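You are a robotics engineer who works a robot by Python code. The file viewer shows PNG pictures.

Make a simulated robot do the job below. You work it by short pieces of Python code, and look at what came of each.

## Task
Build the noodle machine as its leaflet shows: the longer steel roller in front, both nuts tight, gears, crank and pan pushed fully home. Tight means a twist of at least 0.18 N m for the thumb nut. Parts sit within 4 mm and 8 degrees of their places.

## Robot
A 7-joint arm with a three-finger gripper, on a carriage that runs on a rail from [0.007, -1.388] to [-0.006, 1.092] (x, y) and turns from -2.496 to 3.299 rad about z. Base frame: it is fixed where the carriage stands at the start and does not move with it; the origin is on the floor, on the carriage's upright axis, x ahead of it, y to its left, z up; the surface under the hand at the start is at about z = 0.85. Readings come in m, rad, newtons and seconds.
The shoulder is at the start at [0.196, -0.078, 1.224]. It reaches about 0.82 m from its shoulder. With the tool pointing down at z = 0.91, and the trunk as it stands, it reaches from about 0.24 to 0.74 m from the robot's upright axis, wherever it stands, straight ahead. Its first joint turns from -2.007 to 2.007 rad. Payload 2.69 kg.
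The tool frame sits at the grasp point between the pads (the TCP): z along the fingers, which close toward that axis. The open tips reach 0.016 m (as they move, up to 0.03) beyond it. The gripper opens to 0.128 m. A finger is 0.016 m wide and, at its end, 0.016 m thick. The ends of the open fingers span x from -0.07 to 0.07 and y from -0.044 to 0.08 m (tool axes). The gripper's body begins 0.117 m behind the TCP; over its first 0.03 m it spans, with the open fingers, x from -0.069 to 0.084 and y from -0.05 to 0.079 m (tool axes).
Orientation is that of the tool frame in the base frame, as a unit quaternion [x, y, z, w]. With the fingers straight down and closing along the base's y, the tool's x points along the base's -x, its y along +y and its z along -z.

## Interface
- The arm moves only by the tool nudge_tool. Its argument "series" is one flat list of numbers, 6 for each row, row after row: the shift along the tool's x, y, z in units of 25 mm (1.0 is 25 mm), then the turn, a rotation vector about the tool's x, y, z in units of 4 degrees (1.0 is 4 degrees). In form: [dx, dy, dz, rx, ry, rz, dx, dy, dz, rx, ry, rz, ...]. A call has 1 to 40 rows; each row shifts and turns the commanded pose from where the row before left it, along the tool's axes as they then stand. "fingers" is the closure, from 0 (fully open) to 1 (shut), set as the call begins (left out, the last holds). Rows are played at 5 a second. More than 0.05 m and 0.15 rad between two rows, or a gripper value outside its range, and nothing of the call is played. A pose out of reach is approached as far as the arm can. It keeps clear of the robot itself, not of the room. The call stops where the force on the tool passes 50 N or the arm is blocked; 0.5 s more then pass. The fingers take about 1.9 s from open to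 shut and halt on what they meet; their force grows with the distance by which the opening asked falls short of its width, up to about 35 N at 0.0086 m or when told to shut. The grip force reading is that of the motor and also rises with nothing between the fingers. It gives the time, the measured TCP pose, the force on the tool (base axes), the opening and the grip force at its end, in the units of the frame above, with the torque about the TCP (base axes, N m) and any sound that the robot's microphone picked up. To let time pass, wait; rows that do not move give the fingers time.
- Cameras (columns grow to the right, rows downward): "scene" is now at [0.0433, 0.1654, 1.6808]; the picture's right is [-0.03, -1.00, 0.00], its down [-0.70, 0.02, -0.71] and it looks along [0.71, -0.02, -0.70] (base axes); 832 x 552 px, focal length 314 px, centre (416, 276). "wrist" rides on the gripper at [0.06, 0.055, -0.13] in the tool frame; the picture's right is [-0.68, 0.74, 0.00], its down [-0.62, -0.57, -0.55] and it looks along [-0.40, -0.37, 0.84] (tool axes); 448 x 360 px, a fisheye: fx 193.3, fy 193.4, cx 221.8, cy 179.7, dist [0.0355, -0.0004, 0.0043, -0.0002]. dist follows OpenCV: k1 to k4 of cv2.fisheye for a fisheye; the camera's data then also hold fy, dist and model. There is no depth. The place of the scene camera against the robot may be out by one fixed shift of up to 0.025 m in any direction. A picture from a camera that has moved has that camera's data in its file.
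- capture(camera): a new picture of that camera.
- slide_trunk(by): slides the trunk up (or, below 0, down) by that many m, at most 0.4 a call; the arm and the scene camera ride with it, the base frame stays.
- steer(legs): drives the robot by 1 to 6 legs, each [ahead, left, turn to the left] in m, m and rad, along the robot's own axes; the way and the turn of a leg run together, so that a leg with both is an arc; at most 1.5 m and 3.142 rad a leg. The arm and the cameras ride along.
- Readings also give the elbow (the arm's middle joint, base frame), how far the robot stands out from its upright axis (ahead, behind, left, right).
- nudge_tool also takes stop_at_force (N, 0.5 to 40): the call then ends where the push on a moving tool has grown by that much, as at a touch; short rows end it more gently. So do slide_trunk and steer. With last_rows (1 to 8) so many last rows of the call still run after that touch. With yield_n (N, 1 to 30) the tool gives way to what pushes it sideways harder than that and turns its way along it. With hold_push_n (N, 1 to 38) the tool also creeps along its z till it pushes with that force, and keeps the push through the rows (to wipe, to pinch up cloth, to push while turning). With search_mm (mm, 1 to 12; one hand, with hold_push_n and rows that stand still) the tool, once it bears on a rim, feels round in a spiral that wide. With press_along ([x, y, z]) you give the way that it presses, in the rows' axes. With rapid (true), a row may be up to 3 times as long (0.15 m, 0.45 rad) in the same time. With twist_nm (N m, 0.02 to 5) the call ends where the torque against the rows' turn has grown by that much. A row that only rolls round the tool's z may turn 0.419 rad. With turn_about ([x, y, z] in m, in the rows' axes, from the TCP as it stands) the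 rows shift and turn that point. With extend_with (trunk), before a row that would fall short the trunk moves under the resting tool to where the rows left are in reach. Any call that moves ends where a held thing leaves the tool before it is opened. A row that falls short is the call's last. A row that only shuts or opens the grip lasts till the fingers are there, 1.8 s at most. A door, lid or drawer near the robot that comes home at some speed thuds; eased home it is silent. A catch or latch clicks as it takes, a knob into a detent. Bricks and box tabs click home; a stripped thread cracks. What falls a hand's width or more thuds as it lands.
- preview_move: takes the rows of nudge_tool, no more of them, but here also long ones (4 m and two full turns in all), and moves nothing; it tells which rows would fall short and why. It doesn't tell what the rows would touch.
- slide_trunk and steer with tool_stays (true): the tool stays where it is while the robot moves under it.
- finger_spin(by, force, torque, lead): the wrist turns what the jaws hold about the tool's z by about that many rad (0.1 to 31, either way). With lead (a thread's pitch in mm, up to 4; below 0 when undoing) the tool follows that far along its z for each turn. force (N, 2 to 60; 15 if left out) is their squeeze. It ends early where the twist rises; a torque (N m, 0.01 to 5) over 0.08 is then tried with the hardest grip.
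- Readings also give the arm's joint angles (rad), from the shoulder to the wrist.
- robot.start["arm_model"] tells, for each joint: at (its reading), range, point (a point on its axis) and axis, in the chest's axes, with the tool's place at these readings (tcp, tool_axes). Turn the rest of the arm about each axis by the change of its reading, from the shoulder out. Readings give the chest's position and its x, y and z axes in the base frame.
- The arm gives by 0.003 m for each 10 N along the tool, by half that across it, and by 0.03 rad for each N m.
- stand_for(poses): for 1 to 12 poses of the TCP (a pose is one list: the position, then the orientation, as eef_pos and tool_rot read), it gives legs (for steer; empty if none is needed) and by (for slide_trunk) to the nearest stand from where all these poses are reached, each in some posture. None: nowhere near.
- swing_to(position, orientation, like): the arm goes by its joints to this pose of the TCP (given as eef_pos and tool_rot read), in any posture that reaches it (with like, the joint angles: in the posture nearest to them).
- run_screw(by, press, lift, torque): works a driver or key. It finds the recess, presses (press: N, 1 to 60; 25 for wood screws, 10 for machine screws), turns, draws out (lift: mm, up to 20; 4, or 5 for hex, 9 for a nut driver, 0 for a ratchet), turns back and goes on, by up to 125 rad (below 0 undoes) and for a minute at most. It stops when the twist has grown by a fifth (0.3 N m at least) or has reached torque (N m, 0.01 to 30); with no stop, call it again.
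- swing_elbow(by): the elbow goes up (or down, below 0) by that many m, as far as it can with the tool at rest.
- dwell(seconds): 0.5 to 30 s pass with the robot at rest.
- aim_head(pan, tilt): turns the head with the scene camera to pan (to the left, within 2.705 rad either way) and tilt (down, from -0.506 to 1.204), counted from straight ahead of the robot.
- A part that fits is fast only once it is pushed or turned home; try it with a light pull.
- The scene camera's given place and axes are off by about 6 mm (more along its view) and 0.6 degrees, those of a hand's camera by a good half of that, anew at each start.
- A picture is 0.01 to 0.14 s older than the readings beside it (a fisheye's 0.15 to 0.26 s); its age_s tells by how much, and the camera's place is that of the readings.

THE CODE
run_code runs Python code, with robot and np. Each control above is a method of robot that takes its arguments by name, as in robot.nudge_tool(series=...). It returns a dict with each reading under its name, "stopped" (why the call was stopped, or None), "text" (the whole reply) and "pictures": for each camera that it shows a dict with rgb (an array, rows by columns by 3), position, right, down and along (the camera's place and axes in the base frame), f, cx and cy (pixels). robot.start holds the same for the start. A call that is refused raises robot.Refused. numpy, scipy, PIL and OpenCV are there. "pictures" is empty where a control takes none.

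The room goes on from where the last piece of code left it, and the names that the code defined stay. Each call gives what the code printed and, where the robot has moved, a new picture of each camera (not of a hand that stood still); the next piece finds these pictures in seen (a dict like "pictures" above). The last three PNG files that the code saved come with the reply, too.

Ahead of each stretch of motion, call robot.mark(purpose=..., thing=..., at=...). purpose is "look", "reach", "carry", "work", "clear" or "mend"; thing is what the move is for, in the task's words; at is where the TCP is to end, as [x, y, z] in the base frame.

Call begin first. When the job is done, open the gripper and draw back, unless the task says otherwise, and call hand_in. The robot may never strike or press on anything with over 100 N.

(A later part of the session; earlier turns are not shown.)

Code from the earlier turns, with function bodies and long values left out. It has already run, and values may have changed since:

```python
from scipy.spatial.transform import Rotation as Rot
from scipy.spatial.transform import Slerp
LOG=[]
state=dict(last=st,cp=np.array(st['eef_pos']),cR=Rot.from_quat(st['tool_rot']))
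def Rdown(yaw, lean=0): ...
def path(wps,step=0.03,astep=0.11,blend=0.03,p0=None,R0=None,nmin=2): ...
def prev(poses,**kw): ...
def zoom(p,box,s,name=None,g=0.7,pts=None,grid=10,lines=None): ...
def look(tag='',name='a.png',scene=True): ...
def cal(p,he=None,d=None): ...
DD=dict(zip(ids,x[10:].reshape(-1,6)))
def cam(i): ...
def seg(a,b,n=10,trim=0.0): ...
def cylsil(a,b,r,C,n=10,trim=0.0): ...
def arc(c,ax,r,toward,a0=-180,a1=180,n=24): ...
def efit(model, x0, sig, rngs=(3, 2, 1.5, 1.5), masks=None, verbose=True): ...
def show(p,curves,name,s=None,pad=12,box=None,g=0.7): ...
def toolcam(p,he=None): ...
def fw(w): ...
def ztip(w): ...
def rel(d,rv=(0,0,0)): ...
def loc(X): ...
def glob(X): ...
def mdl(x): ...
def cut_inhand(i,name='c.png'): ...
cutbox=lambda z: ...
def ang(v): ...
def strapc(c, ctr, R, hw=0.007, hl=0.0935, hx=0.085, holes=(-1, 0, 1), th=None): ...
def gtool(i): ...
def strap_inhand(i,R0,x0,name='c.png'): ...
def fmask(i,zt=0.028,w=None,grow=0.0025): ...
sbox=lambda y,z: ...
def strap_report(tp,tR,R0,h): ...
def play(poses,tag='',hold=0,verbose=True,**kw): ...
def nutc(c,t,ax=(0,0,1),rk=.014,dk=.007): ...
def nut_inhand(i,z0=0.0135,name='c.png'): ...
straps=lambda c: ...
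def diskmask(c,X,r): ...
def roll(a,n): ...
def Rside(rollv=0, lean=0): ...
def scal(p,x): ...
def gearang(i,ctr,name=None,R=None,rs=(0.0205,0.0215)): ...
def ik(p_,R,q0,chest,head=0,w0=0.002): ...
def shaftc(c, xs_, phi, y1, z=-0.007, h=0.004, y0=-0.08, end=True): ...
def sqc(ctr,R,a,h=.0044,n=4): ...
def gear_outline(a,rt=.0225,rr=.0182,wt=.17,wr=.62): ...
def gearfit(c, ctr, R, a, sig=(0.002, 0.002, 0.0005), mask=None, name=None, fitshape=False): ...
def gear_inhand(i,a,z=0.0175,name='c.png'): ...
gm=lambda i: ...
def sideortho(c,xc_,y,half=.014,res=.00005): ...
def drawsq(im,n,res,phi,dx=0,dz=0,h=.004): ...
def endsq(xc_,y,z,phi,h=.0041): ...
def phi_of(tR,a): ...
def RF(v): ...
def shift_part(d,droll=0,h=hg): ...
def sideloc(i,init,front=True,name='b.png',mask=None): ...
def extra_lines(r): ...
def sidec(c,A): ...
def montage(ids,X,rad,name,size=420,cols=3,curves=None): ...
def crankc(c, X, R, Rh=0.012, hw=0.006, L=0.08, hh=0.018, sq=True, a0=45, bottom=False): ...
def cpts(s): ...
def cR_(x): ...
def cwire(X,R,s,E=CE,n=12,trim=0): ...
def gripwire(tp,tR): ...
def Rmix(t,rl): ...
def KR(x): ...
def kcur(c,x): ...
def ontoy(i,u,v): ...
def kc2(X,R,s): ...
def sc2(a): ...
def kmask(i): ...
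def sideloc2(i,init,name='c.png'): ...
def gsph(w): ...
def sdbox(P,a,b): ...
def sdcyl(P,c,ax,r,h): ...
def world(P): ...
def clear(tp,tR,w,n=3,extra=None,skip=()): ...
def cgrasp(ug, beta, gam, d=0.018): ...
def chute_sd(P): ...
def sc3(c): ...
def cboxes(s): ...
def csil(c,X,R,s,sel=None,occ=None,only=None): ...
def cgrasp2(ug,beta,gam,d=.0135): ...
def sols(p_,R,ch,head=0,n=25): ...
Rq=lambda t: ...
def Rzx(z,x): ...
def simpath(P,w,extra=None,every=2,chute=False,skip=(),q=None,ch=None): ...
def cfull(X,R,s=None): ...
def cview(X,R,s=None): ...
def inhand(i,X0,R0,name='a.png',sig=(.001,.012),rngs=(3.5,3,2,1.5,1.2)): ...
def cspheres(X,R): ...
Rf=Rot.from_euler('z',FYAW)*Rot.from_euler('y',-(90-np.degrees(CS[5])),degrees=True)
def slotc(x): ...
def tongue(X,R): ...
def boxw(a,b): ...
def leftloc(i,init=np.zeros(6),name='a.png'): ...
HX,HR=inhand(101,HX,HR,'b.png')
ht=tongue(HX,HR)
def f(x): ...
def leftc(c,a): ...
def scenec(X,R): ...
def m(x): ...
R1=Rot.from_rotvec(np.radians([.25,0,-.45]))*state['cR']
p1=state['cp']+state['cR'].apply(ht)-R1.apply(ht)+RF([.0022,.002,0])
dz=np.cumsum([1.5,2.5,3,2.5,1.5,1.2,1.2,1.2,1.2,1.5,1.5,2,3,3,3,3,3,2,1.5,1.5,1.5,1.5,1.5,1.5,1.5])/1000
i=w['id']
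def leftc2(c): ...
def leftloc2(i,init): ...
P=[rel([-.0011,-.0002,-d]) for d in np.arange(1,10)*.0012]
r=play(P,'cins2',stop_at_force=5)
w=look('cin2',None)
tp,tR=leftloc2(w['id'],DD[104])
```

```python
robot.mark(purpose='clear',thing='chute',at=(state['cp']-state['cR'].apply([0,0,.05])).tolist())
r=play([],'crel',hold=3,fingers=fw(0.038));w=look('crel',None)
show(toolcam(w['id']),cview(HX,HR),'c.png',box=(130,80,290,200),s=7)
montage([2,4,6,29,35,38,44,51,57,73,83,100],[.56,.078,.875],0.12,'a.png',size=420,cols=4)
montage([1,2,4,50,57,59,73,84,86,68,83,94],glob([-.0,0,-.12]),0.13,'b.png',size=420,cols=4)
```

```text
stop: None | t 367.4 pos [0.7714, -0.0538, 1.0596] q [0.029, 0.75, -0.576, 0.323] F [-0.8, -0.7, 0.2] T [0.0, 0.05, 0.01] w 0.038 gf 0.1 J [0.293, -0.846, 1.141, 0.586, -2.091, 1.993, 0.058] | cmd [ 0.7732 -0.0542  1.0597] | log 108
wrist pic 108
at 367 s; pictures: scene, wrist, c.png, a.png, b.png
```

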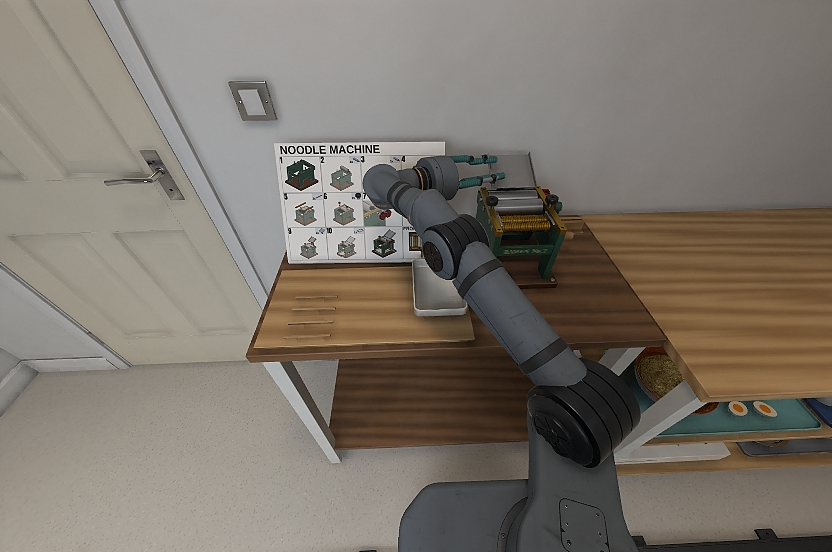

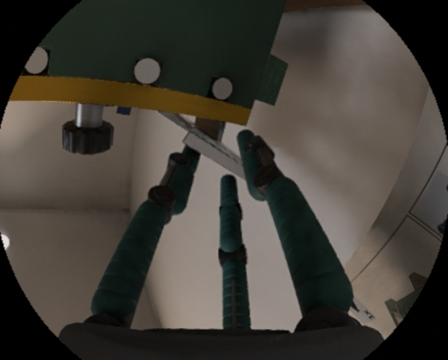

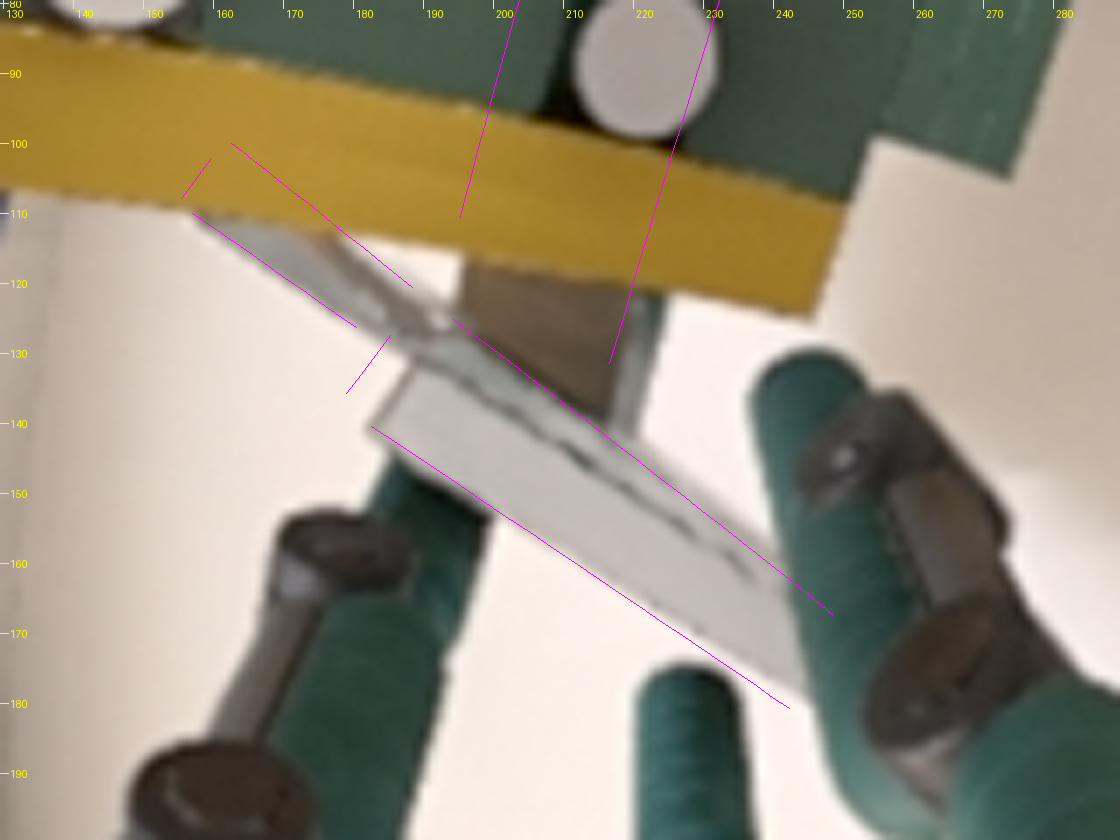

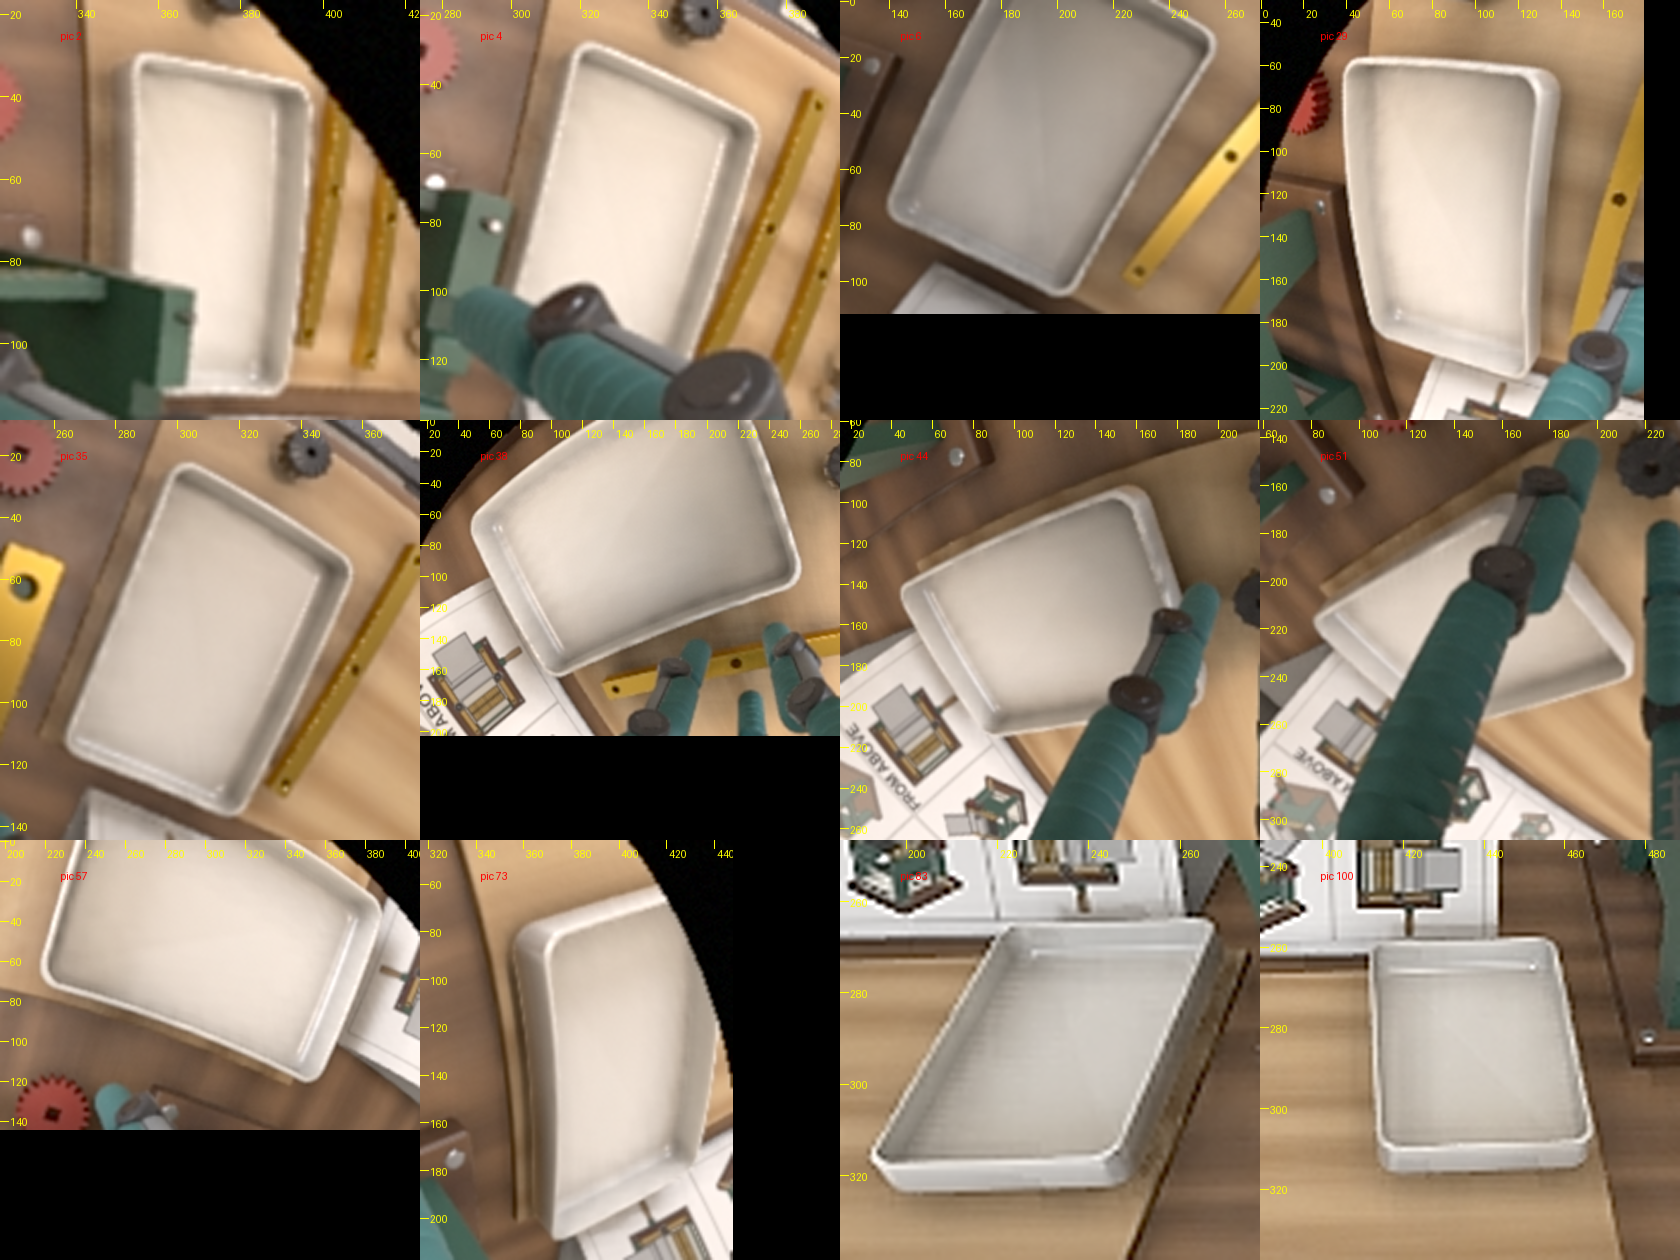

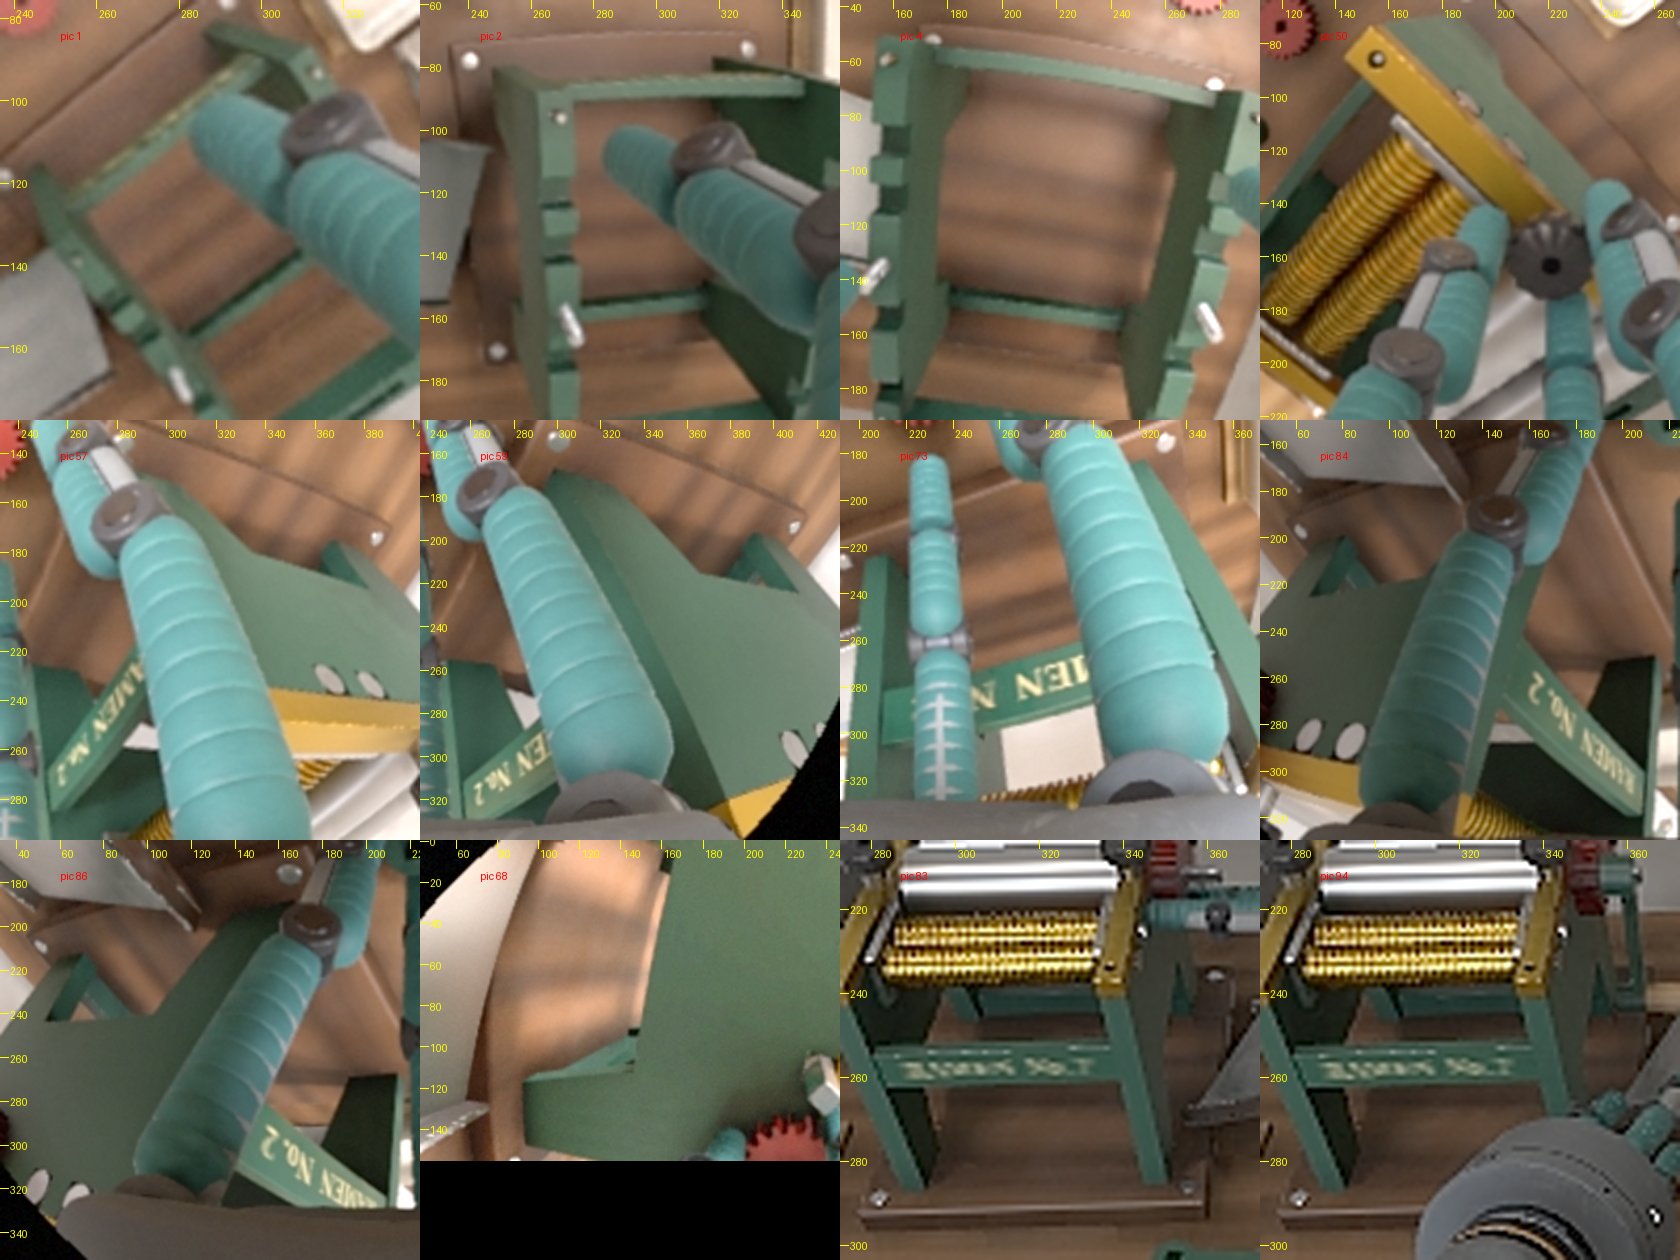

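```python
def panc(X,R,a,b,which=(0,1,2,3),n=16):
    E=[seg((-a,-b+.016,0),(-a,b-.016,0),n),seg((a,-b+.016,0),(a,b-.016,0),n),seg((-a+.016,-b,0),(a-.016,-b,0),n+6),seg((-a+.016,b,0),(a-.016,b,0),n+6)]
    return [np.asarray(X)+R.apply(E[k]) for k in which]
def silw(C,X,a,b): 
    d=C-X;return [k for k,t in enumerate([d[0]>-a+.01,d[0]<a-.01,d[1]>-b+.01,d[1]<b-.01]) if t]
ids=[2,4,6,35,37,38,57,59,29,44]
X0=np.array([.56,.079,.88])
def m(x): return [(cam(i),panc(x[:3],Rot.from_euler('z',x[3]),x[4],x[5],silw(cam(i)['position'],X0,.078,.057))) for i in ids]
PX=efit(m,np.r_[X0,0,.079,.057],[.003,.003,.004,.03,.003,.003],rngs=(5,4,3,2,1.5),masks=[fmask(i,.03) for i in ids])
montage([2,4,6,29,35,38,44,57,73,83,100,84],[.56,.078,.875],0.11,'a.png',size=420,cols=4,curves=lambda c:panc(PX[:3],Rot.from_euler('z',PX[3]),PX[4],PX[5])+panc([PX[0],PX[1],.858],Rot.from_euler('z',PX[3]),PX[4],PX[5],[k for k in range(4) if k not in silw(c['position'],X0,.078,.057)]))
montage([2,4,57,73,84,83],glob([-.0,0,-.11]),0.13,'b.png',size=560,cols=3,curves=lambda c:[glob(o) for o in boxw((-.094,-.0628,-.079),(-.084,.0628,-.055))+boxw((.07,-.0628,-.14),(.08,.0628,-.125))+[seg((-.108,-.1,-.14),(-.108,.1,-.14))]])
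```

```text
fit [0.56128, 0.07849, 0.88335, 0.00392, 0.07765, 0.0605] sd [8e-05, 7e-05, 0.00017, 0.00131, 0.0001, 0.00012] med px 0.24 n 358
at 367 s; pictures: a.png, b.png
```

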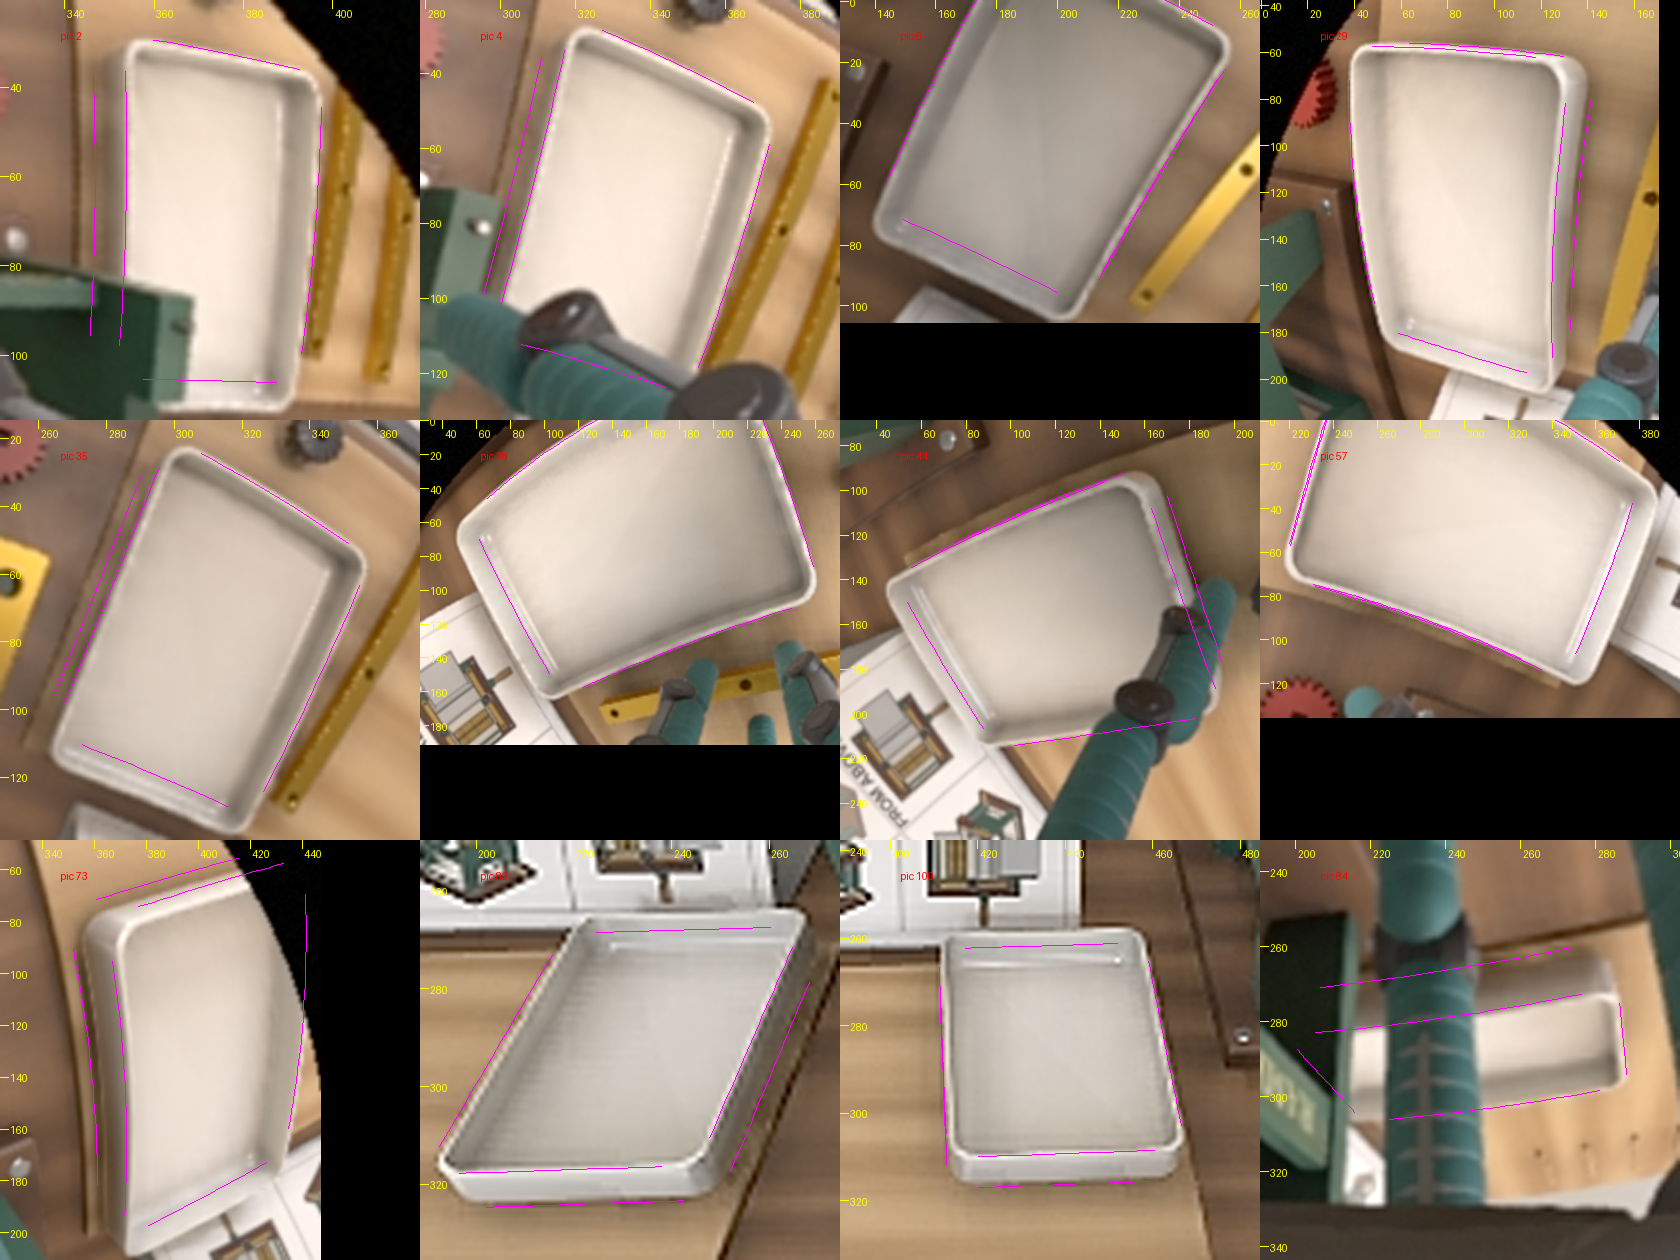

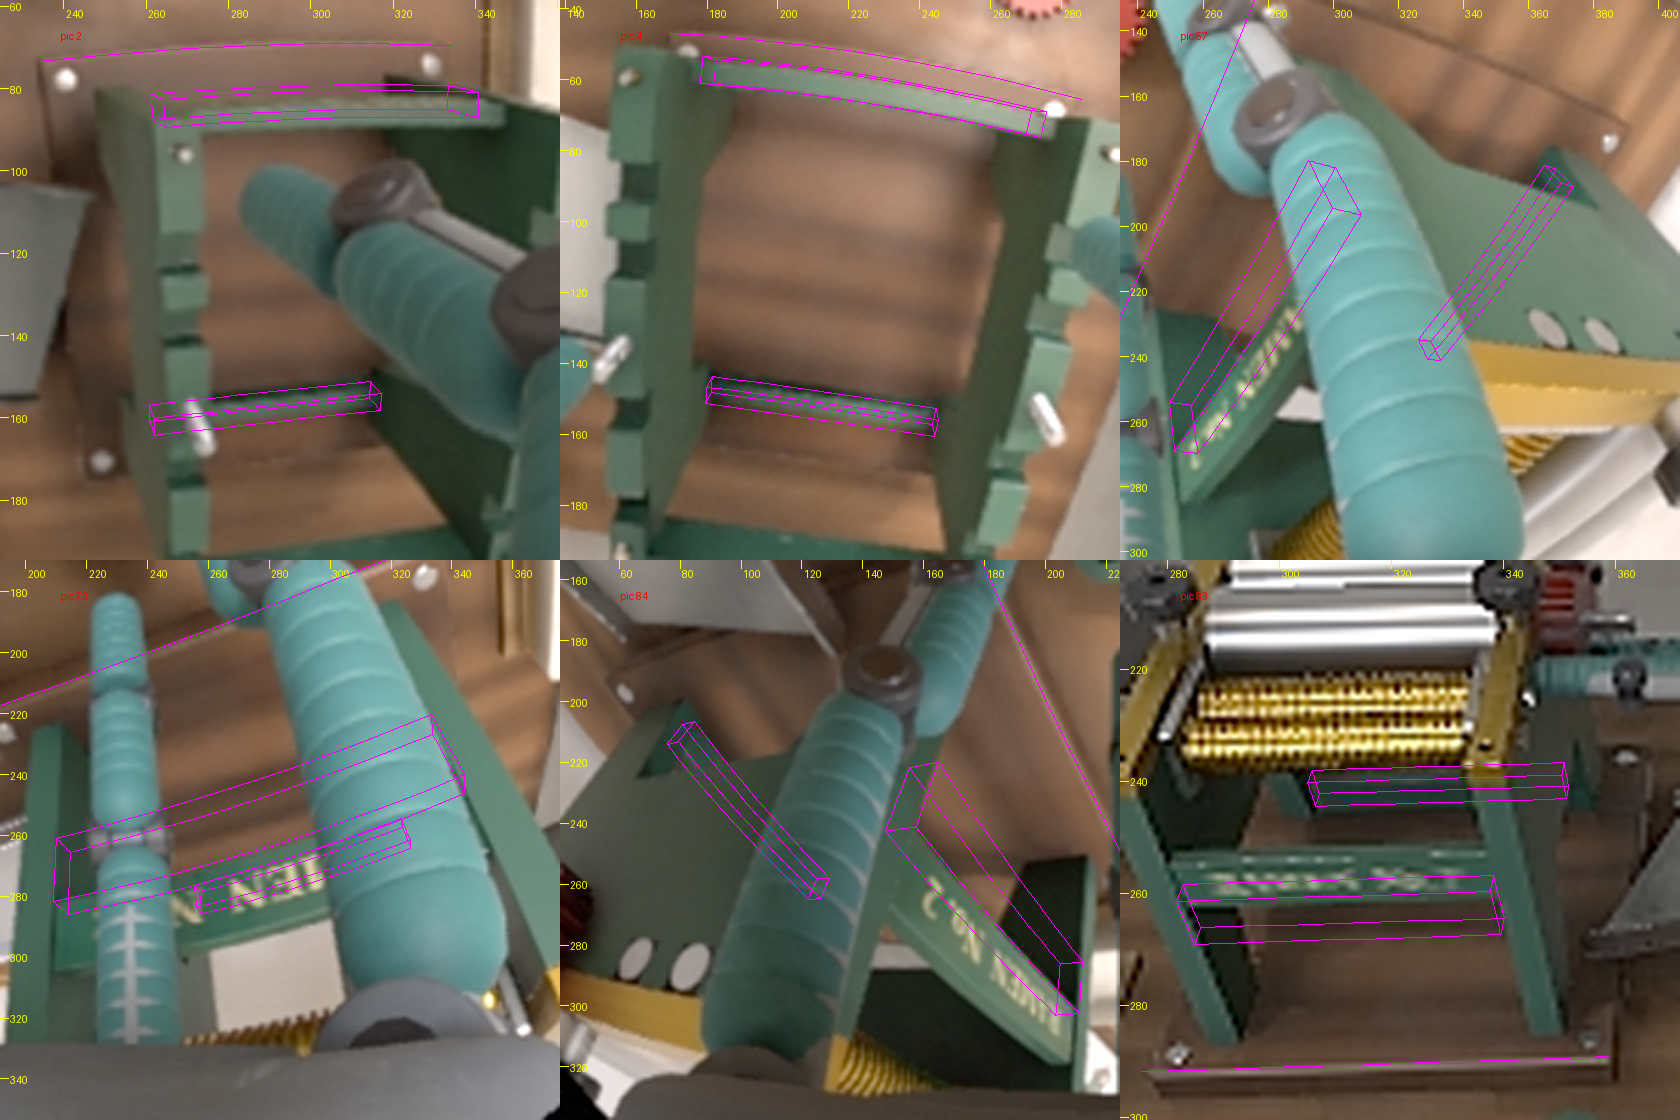

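```python
ids=[2,4,6,35,37,38,57,59,29,44];X0=np.array([.568,.0785,.883])
def m(x): return [(cam(i),panc(x[:3],Rot.from_euler('z',x[3]),x[4],x[5],[k for k in silw(cam(i)['position'],X0,.085,.06) if not(i in(2,4) and k==1)])) for i in ids]
PX=efit(m,np.r_[X0,0,.0845,.06],[.003,.003,.004,.03,.003,.003],rngs=(4,3,2,1.5),masks=[fmask(i,.03) for i in ids])
for i in(6,35,37): efit(lambda x:[(cam(i),panc([x[0],x[1],PX[2]],Rot.from_euler('z',x[2]),x[3],x[4]))],PX[[0,1,3,4,5]],[.002,.002,.02,.002,.002])
montage([6,29,35,38,44,57,100,84],[.566,.078,.875],0.115,'a.png',size=420,cols=4,curves=lambda c:panc(PX[:3],Rot.from_euler('z',PX[3]),PX[4],PX[5]))
def m(x): return [(cam(i),[glob(seg((x[0],-.058,x[1]),(x[0],.058,x[1]),24)),glob(seg((x[2],-.058,x[3]),(x[2],.058,x[3]),24))]) for i in(4,57,59,73,75,84,86)]
FB=efit(m,[-.093,-.059,-.083,-.037],[.002]*4,rngs=(5,4,3,2,1.5),masks=[fmask(i,.03) for i in(4,57,59,73,75,84,86)])
def m(x): return [(cam(i),[glob(seg((x[0],-.05,-.14),(x[0],.05,-.14),24))]) for i in(2,4)]
ST=efit(m,[.069],[.003],rngs=(3,2,1.5))
montage([2,4,57,73,84,83],glob([-.0,0,-.11]),0.13,'b.png',size=560,cols=3,curves=lambda c:[glob(o) for o in boxw((FB[0],-.0628,FB[1]),(FB[2],.0628,FB[3]))+[seg((ST[0],-.06,-.14),(ST[0],.06,-.14))]])
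zoom(LOG[44],(120,70,220,215),8,'c.png',g=1)
```

```text
fit [0.56858, 0.0786, 0.88514, 0.00434, 0.08468, 0.05989] sd [6e-05, 7e-05, 0.00016, 0.00125, 7e-05, 0.0001] med px 0.34 n 374
fit [0.56834, 0.07854, 0.00363, 0.0847, 0.0597] sd [0.00018, 9e-05, 0.00214, 0.00018, 9e-05] med px 0.05 n 58
fit [0.56792, 0.07934, 0.00545, 0.08505, 0.06032] sd [0.00012, 0.0001, 0.0021, 0.00012, 0.0001] med px 0.07 n 75
fit [0.56798, 0.08006, 0.00388, 0.08521, 0.06045] sd [0.00011, 0.0001, 0.00192, 0.00011, 0.0001] med px 0.06 n 76
fit [-0.09222, -0.05724, -0.08414, -0.03293] sd [0.0001, 0.00015, 0.00011, 0.00014] med px 0.18 n 96
fit [0.07332] sd [0.00015] med px 0.18 n 47
at 367 s; pictures: a.png, b.png, c.png
```

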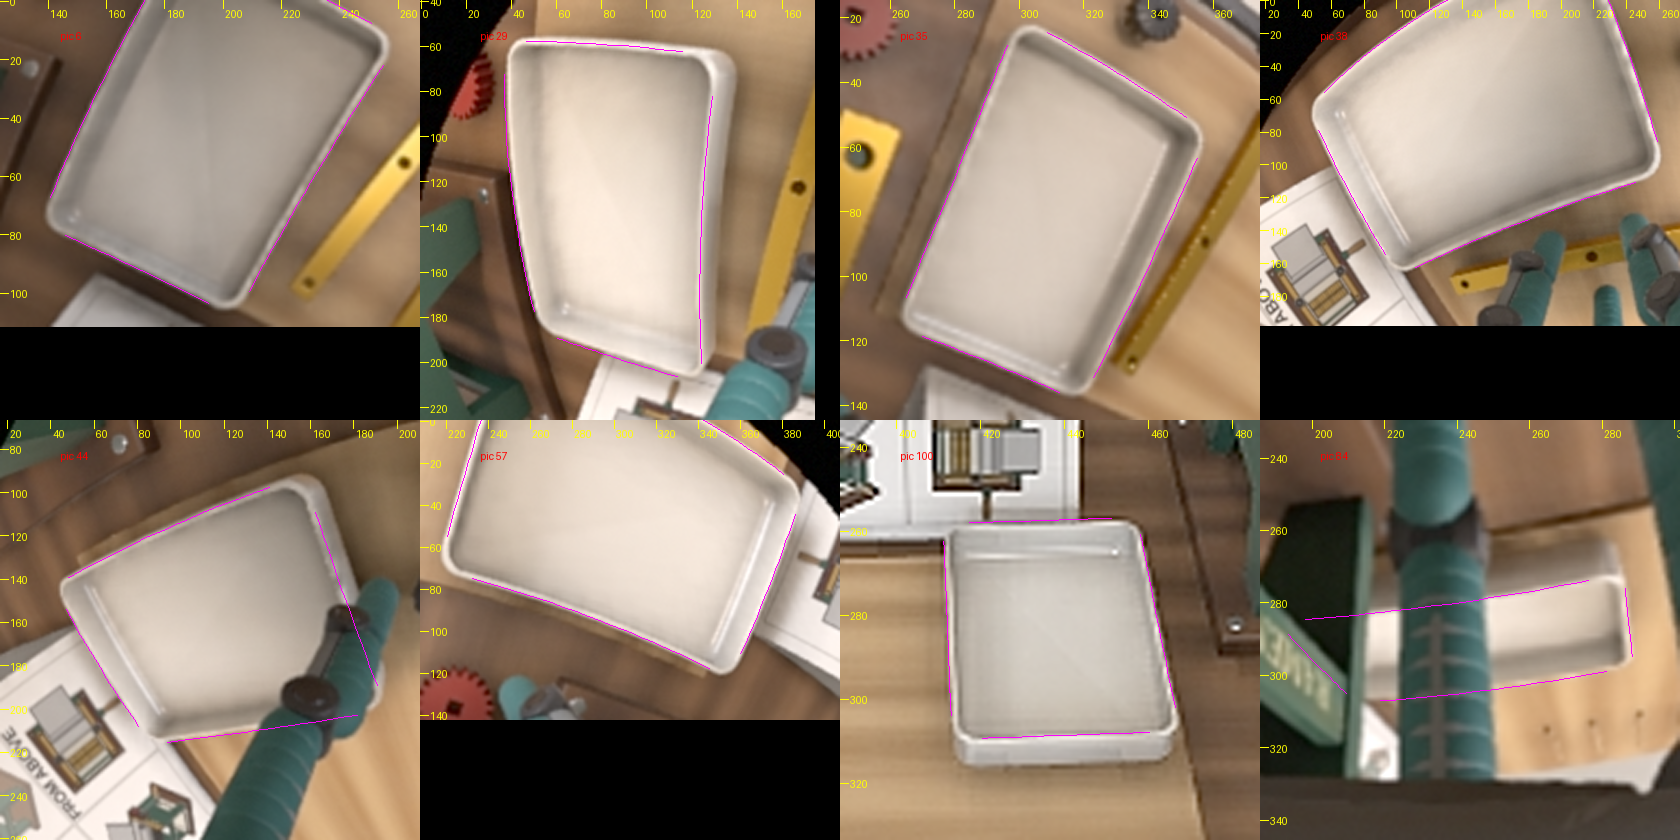

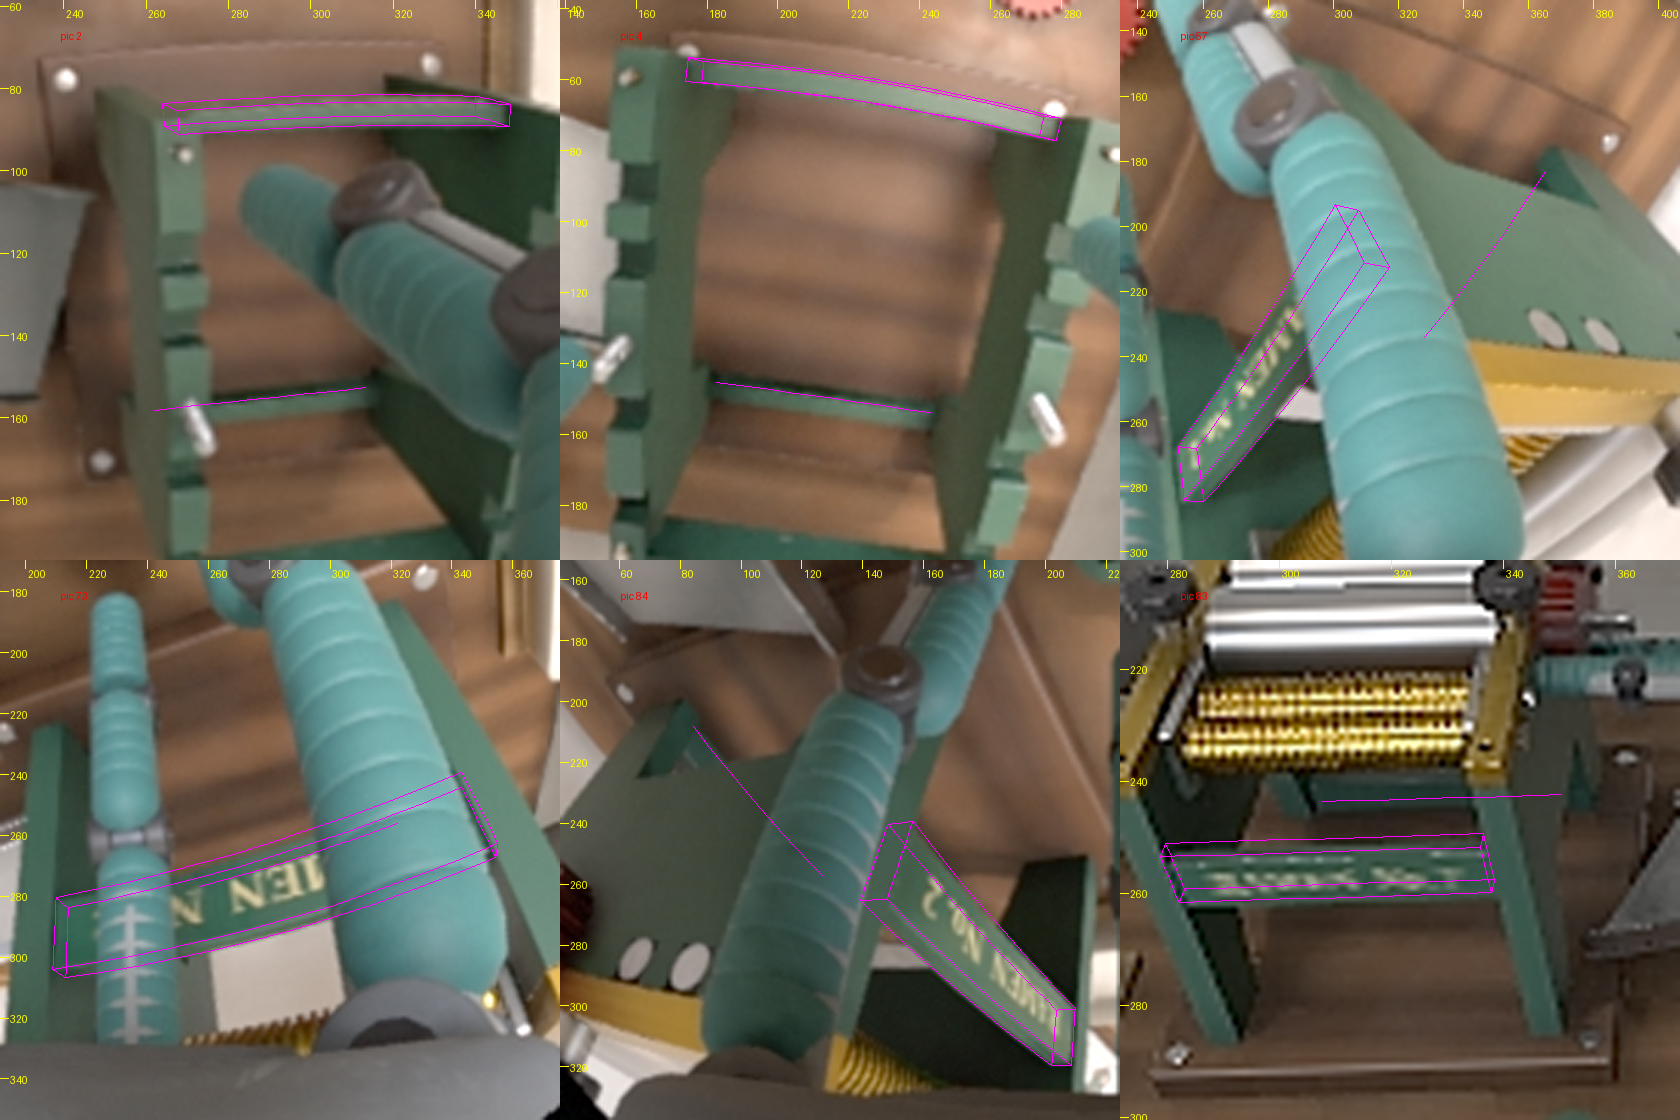

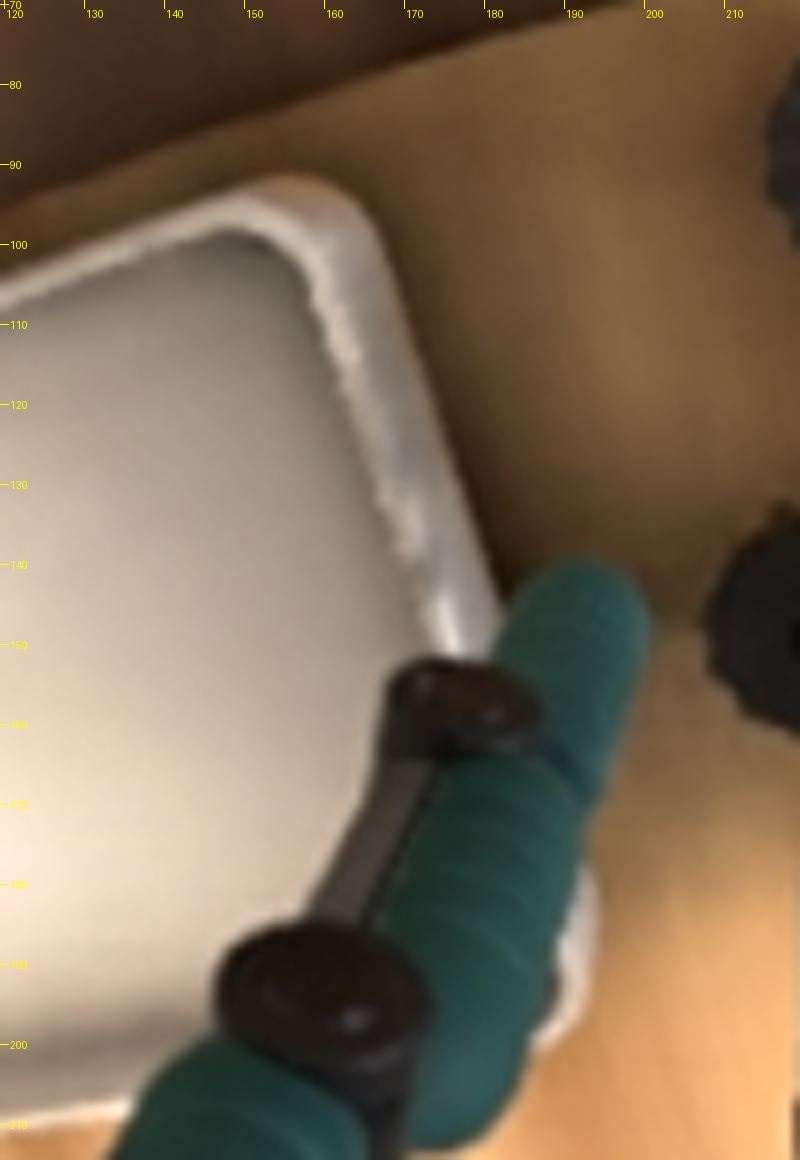

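```python
_w0=world
def world(P):
    o=_w0(P);L=loc(P);o['frontbar']=sdbox(L,(-.0935,-.063,-.058),(-.083,.063,-.033));o['base']=sdbox(L,(-.108,-.1,-.16),(.11,.1,-.14));return o
PY=90+np.degrees(PX[3]);PR=Rdown(PY);pg=np.array([.4884,.0787,.894])
sl=Slerp([0,1],Rot.concatenate([state['cR'],PR]));print(np.degrees((state['cR'].inv()*PR).magnitude()),[np.round(sl(t).apply([0,0,1]),2) for t in(.25,.5,.75)])
W=[(state['cp']+state['cR'].apply([0,-.001,-.05]),state['cR']),([.67,.035,1.075],sl(.25)),([.515,.075,1.0],sl(.9)),(pg+[0,0,.034],PR)]
P=path(W,astep=.11,blend=.02);simpath(P,.038);r=prev(P)
for xw in(.545,.55,.555): print(xw,clear(np.array([xw+.0047,-.1185,.903]),PR,.009,3,skip=('base',)),clear(np.array([xw+.0047,-.1185,.903]),PR,.03,2,skip=('base',)))
def pushpose(xw,lean,w,zt=.8795):
    R=Rdown(PY,lean);c=np.array([0,w/2+.008,ztip(w)-.005]);l=np.radians(lean)
    # outer finger's tip edge (5 mm rounding) touches the wall at xw
    return np.array([xw-.005-.003*np.cos(l),-.1185,zt])-R.apply(c),R
for lean in(20,25,30):
    p_,R=pushpose(.575,lean,.028);S,nf=gsph(.028);Q=p_+R.apply(S[:,:3]);d=sdbox(Q,(.575,-.18,.867),(.578,-.06,.895))-S[:,3]
    print(lean,p_,clear(p_,R,.028,3),'inner fingers to wall',round(1000*d[S[:,1]<0].min(),1),'outer',round(1000*d[S[:,1]>0].min(),1))
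```

```text
118.83931797598876 [array([ 0.61, -0.68, -0.42]), array([ 0.57, -0.41, -0.71]), array([ 0.35, -0.17, -0.92])]
0 [ 0.7688 -0.0458  1.0611] [ 0.27 -0.84  1.14  0.59 -2.1   2.01  0.04]  [('strapL', 11.0, 'f'), ('plateL', 22.7, 'f')] 
2 [ 0.7457 -0.0088  1.0671] [ 0.26 -0.9   1.09  0.65 -2.12  2.1  -0.  ]  [('strapL', 20.6, 'f'), ('leaflet', 30.3, 'f')] 
4 [0.7131 0.0107 1.0706] [ 0.45 -1.19  0.94  0.81 -1.97  2.04 -0.06]  [('nutL', 23.8, 'f'), ('strapL', 40.0, 'f')] 
6 [0.6802 0.0292 1.074 ] [ 0.57 -1.38  0.81  0.92 -1.81  1.97 -0.15]  [('nutL', 29.3, 'f'), ('strapL', 52.7, 'f')] 
8 [0.6532 0.0393 1.0669] [ 0.67 -1.51  0.7   1.01 -1.64  1.87 -0.24]  [('nutL', 38.0, 'f'), ('strapL', 53.3, 'f')] 
10 [0.6288 0.0456 1.0551] [ 0.76 -1.6   0.61  1.08 -1.45  1.76 -0.35]  [('nutL', 49.5, 'f'), ('strapL', 50.2, 'f')] 
12 [0.6045 0.0519 1.0433] [ 0.82 -1.64  0.54  1.13 -1.26  1.68 -0.5 ]  [('strapL', 51.8, 'f'), ('plateL', 56.7, 'f')] 
14 [0.5801 0.0582 1.0315] [ 0.85 -1.63  0.48  1.16 -1.07  1.64 -0.69]  [('strapL', 58.1, 'f'), ('plateL', 60.1, 'f')] 
16 [0.5557 0.0645 1.0197] [ 0.86 -1.6   0.45  1.18 -0.9   1.64 -0.91]  [('strapL', 67.8, 'f'), ('plateL', 69.0, 'f')] 
18 [0.5313 0.0708 1.0079] [ 0.86 -1.54  0.44  1.18 -0.75  1.68 -1.15]  [('plateL', 84.3, 'f'), ('strapL', 84.5, 'f')] 
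20 [0.5084 0.0759 0.9822] [ 0.88 -1.52  0.46  1.21 -0.61  1.67 -1.33]  [('board', 90.8, 'f'), ('table', 98.8, 'f')] 
22 [0.4917 0.0782 0.937 ] [ 0.95 -1.56  0.53  1.28 -0.48  1.57 -1.41]  [('board', 48.2, 'f'), ('table', 56.2, 'f')] 
23 [0.4884 0.0787 0.928 ] [ 0.96 -1.57  0.54  1.3  -0.46  1.55 -1.42]  [('board', 39.7, 'f'), ('table', 47.7, 'f')] 
every row is in reach
0.545 [('cutter', 11.2, 'b'), ('frontbar', 14.2, 'f'), ('strapL', 19.1, 'b')] [('frontbar', 10.4, 'f'), ('cutter', 11.2, 'b')]
0.55 [('cutter', 7.6, 'b'), ('frontbar', 9.2, 'f'), ('strapL', 17.2, 'b')] [('frontbar', 5.4, 'f'), ('cutter', 7.6, 'b')]
0.555 [('frontbar', 4.3, 'f'), ('cutter', 5.2, 'b'), ('strapL', 15.2, 'b')] [('frontbar', 0.4, 'f'), ('cutter', 5.2, 'b')]
20 [ 0.5796 -0.1184  0.9098] [('frontbar', -4.5, 'f'), ('base', 7.0, 'f'), ('table', 22.9, 'f')] inner fingers to wall 8.9 outer -0.6
25 [ 0.577  -0.1184  0.9108] [('frontbar', 0.4, 'f'), ('base', 6.9, 'f'), ('table', 22.6, 'f')] inner fingers to wall 8.2 outer -0.7
30 [ 0.5743 -0.1184  0.9115] [('frontbar', 5.1, 'f'), ('base', 6.5, 'f'), ('table', 22.3, 'f')] inner fingers to wall 7.5 outer -0.7
at 367 s; pictures: scene, wrist
```

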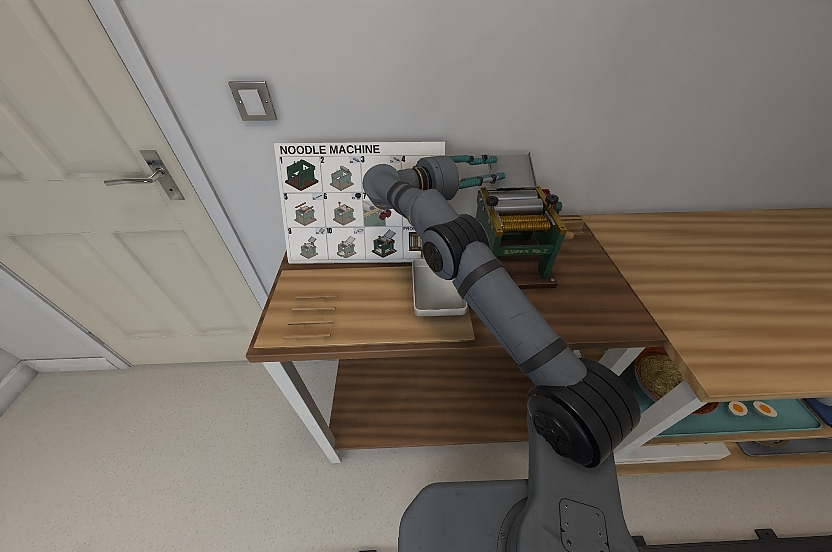

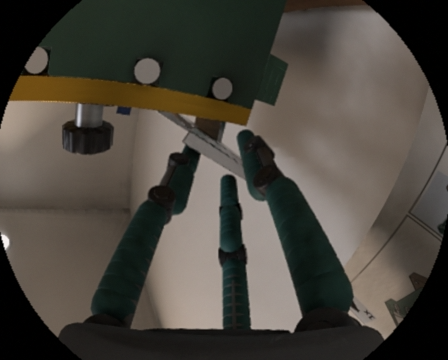

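```python
robot.mark(purpose='reach',thing='pan',at=pg.tolist())
r=play(P,'toP',hold=3);w=look('ppre','a.png')
zoom(LOG[-1],(465,135,590,300),7,'b.png')
```

```text
stop: None | t 372.9 pos [0.4881, 0.0779, 0.9286] q [0.707, -0.707, -0.001, -0.002] F [0.3, -0.2, -0.4] T [0.01, -0.03, -0.03] w 0.038 gf 0.0 J [0.962, -1.573, 0.541, 1.306, -0.449, 1.536, -1.415] | cmd [0.4884 0.0787 0.928 ] | log 110
wrist pic 110
at 373 s; pictures: scene, wrist, a.png, b.png
```

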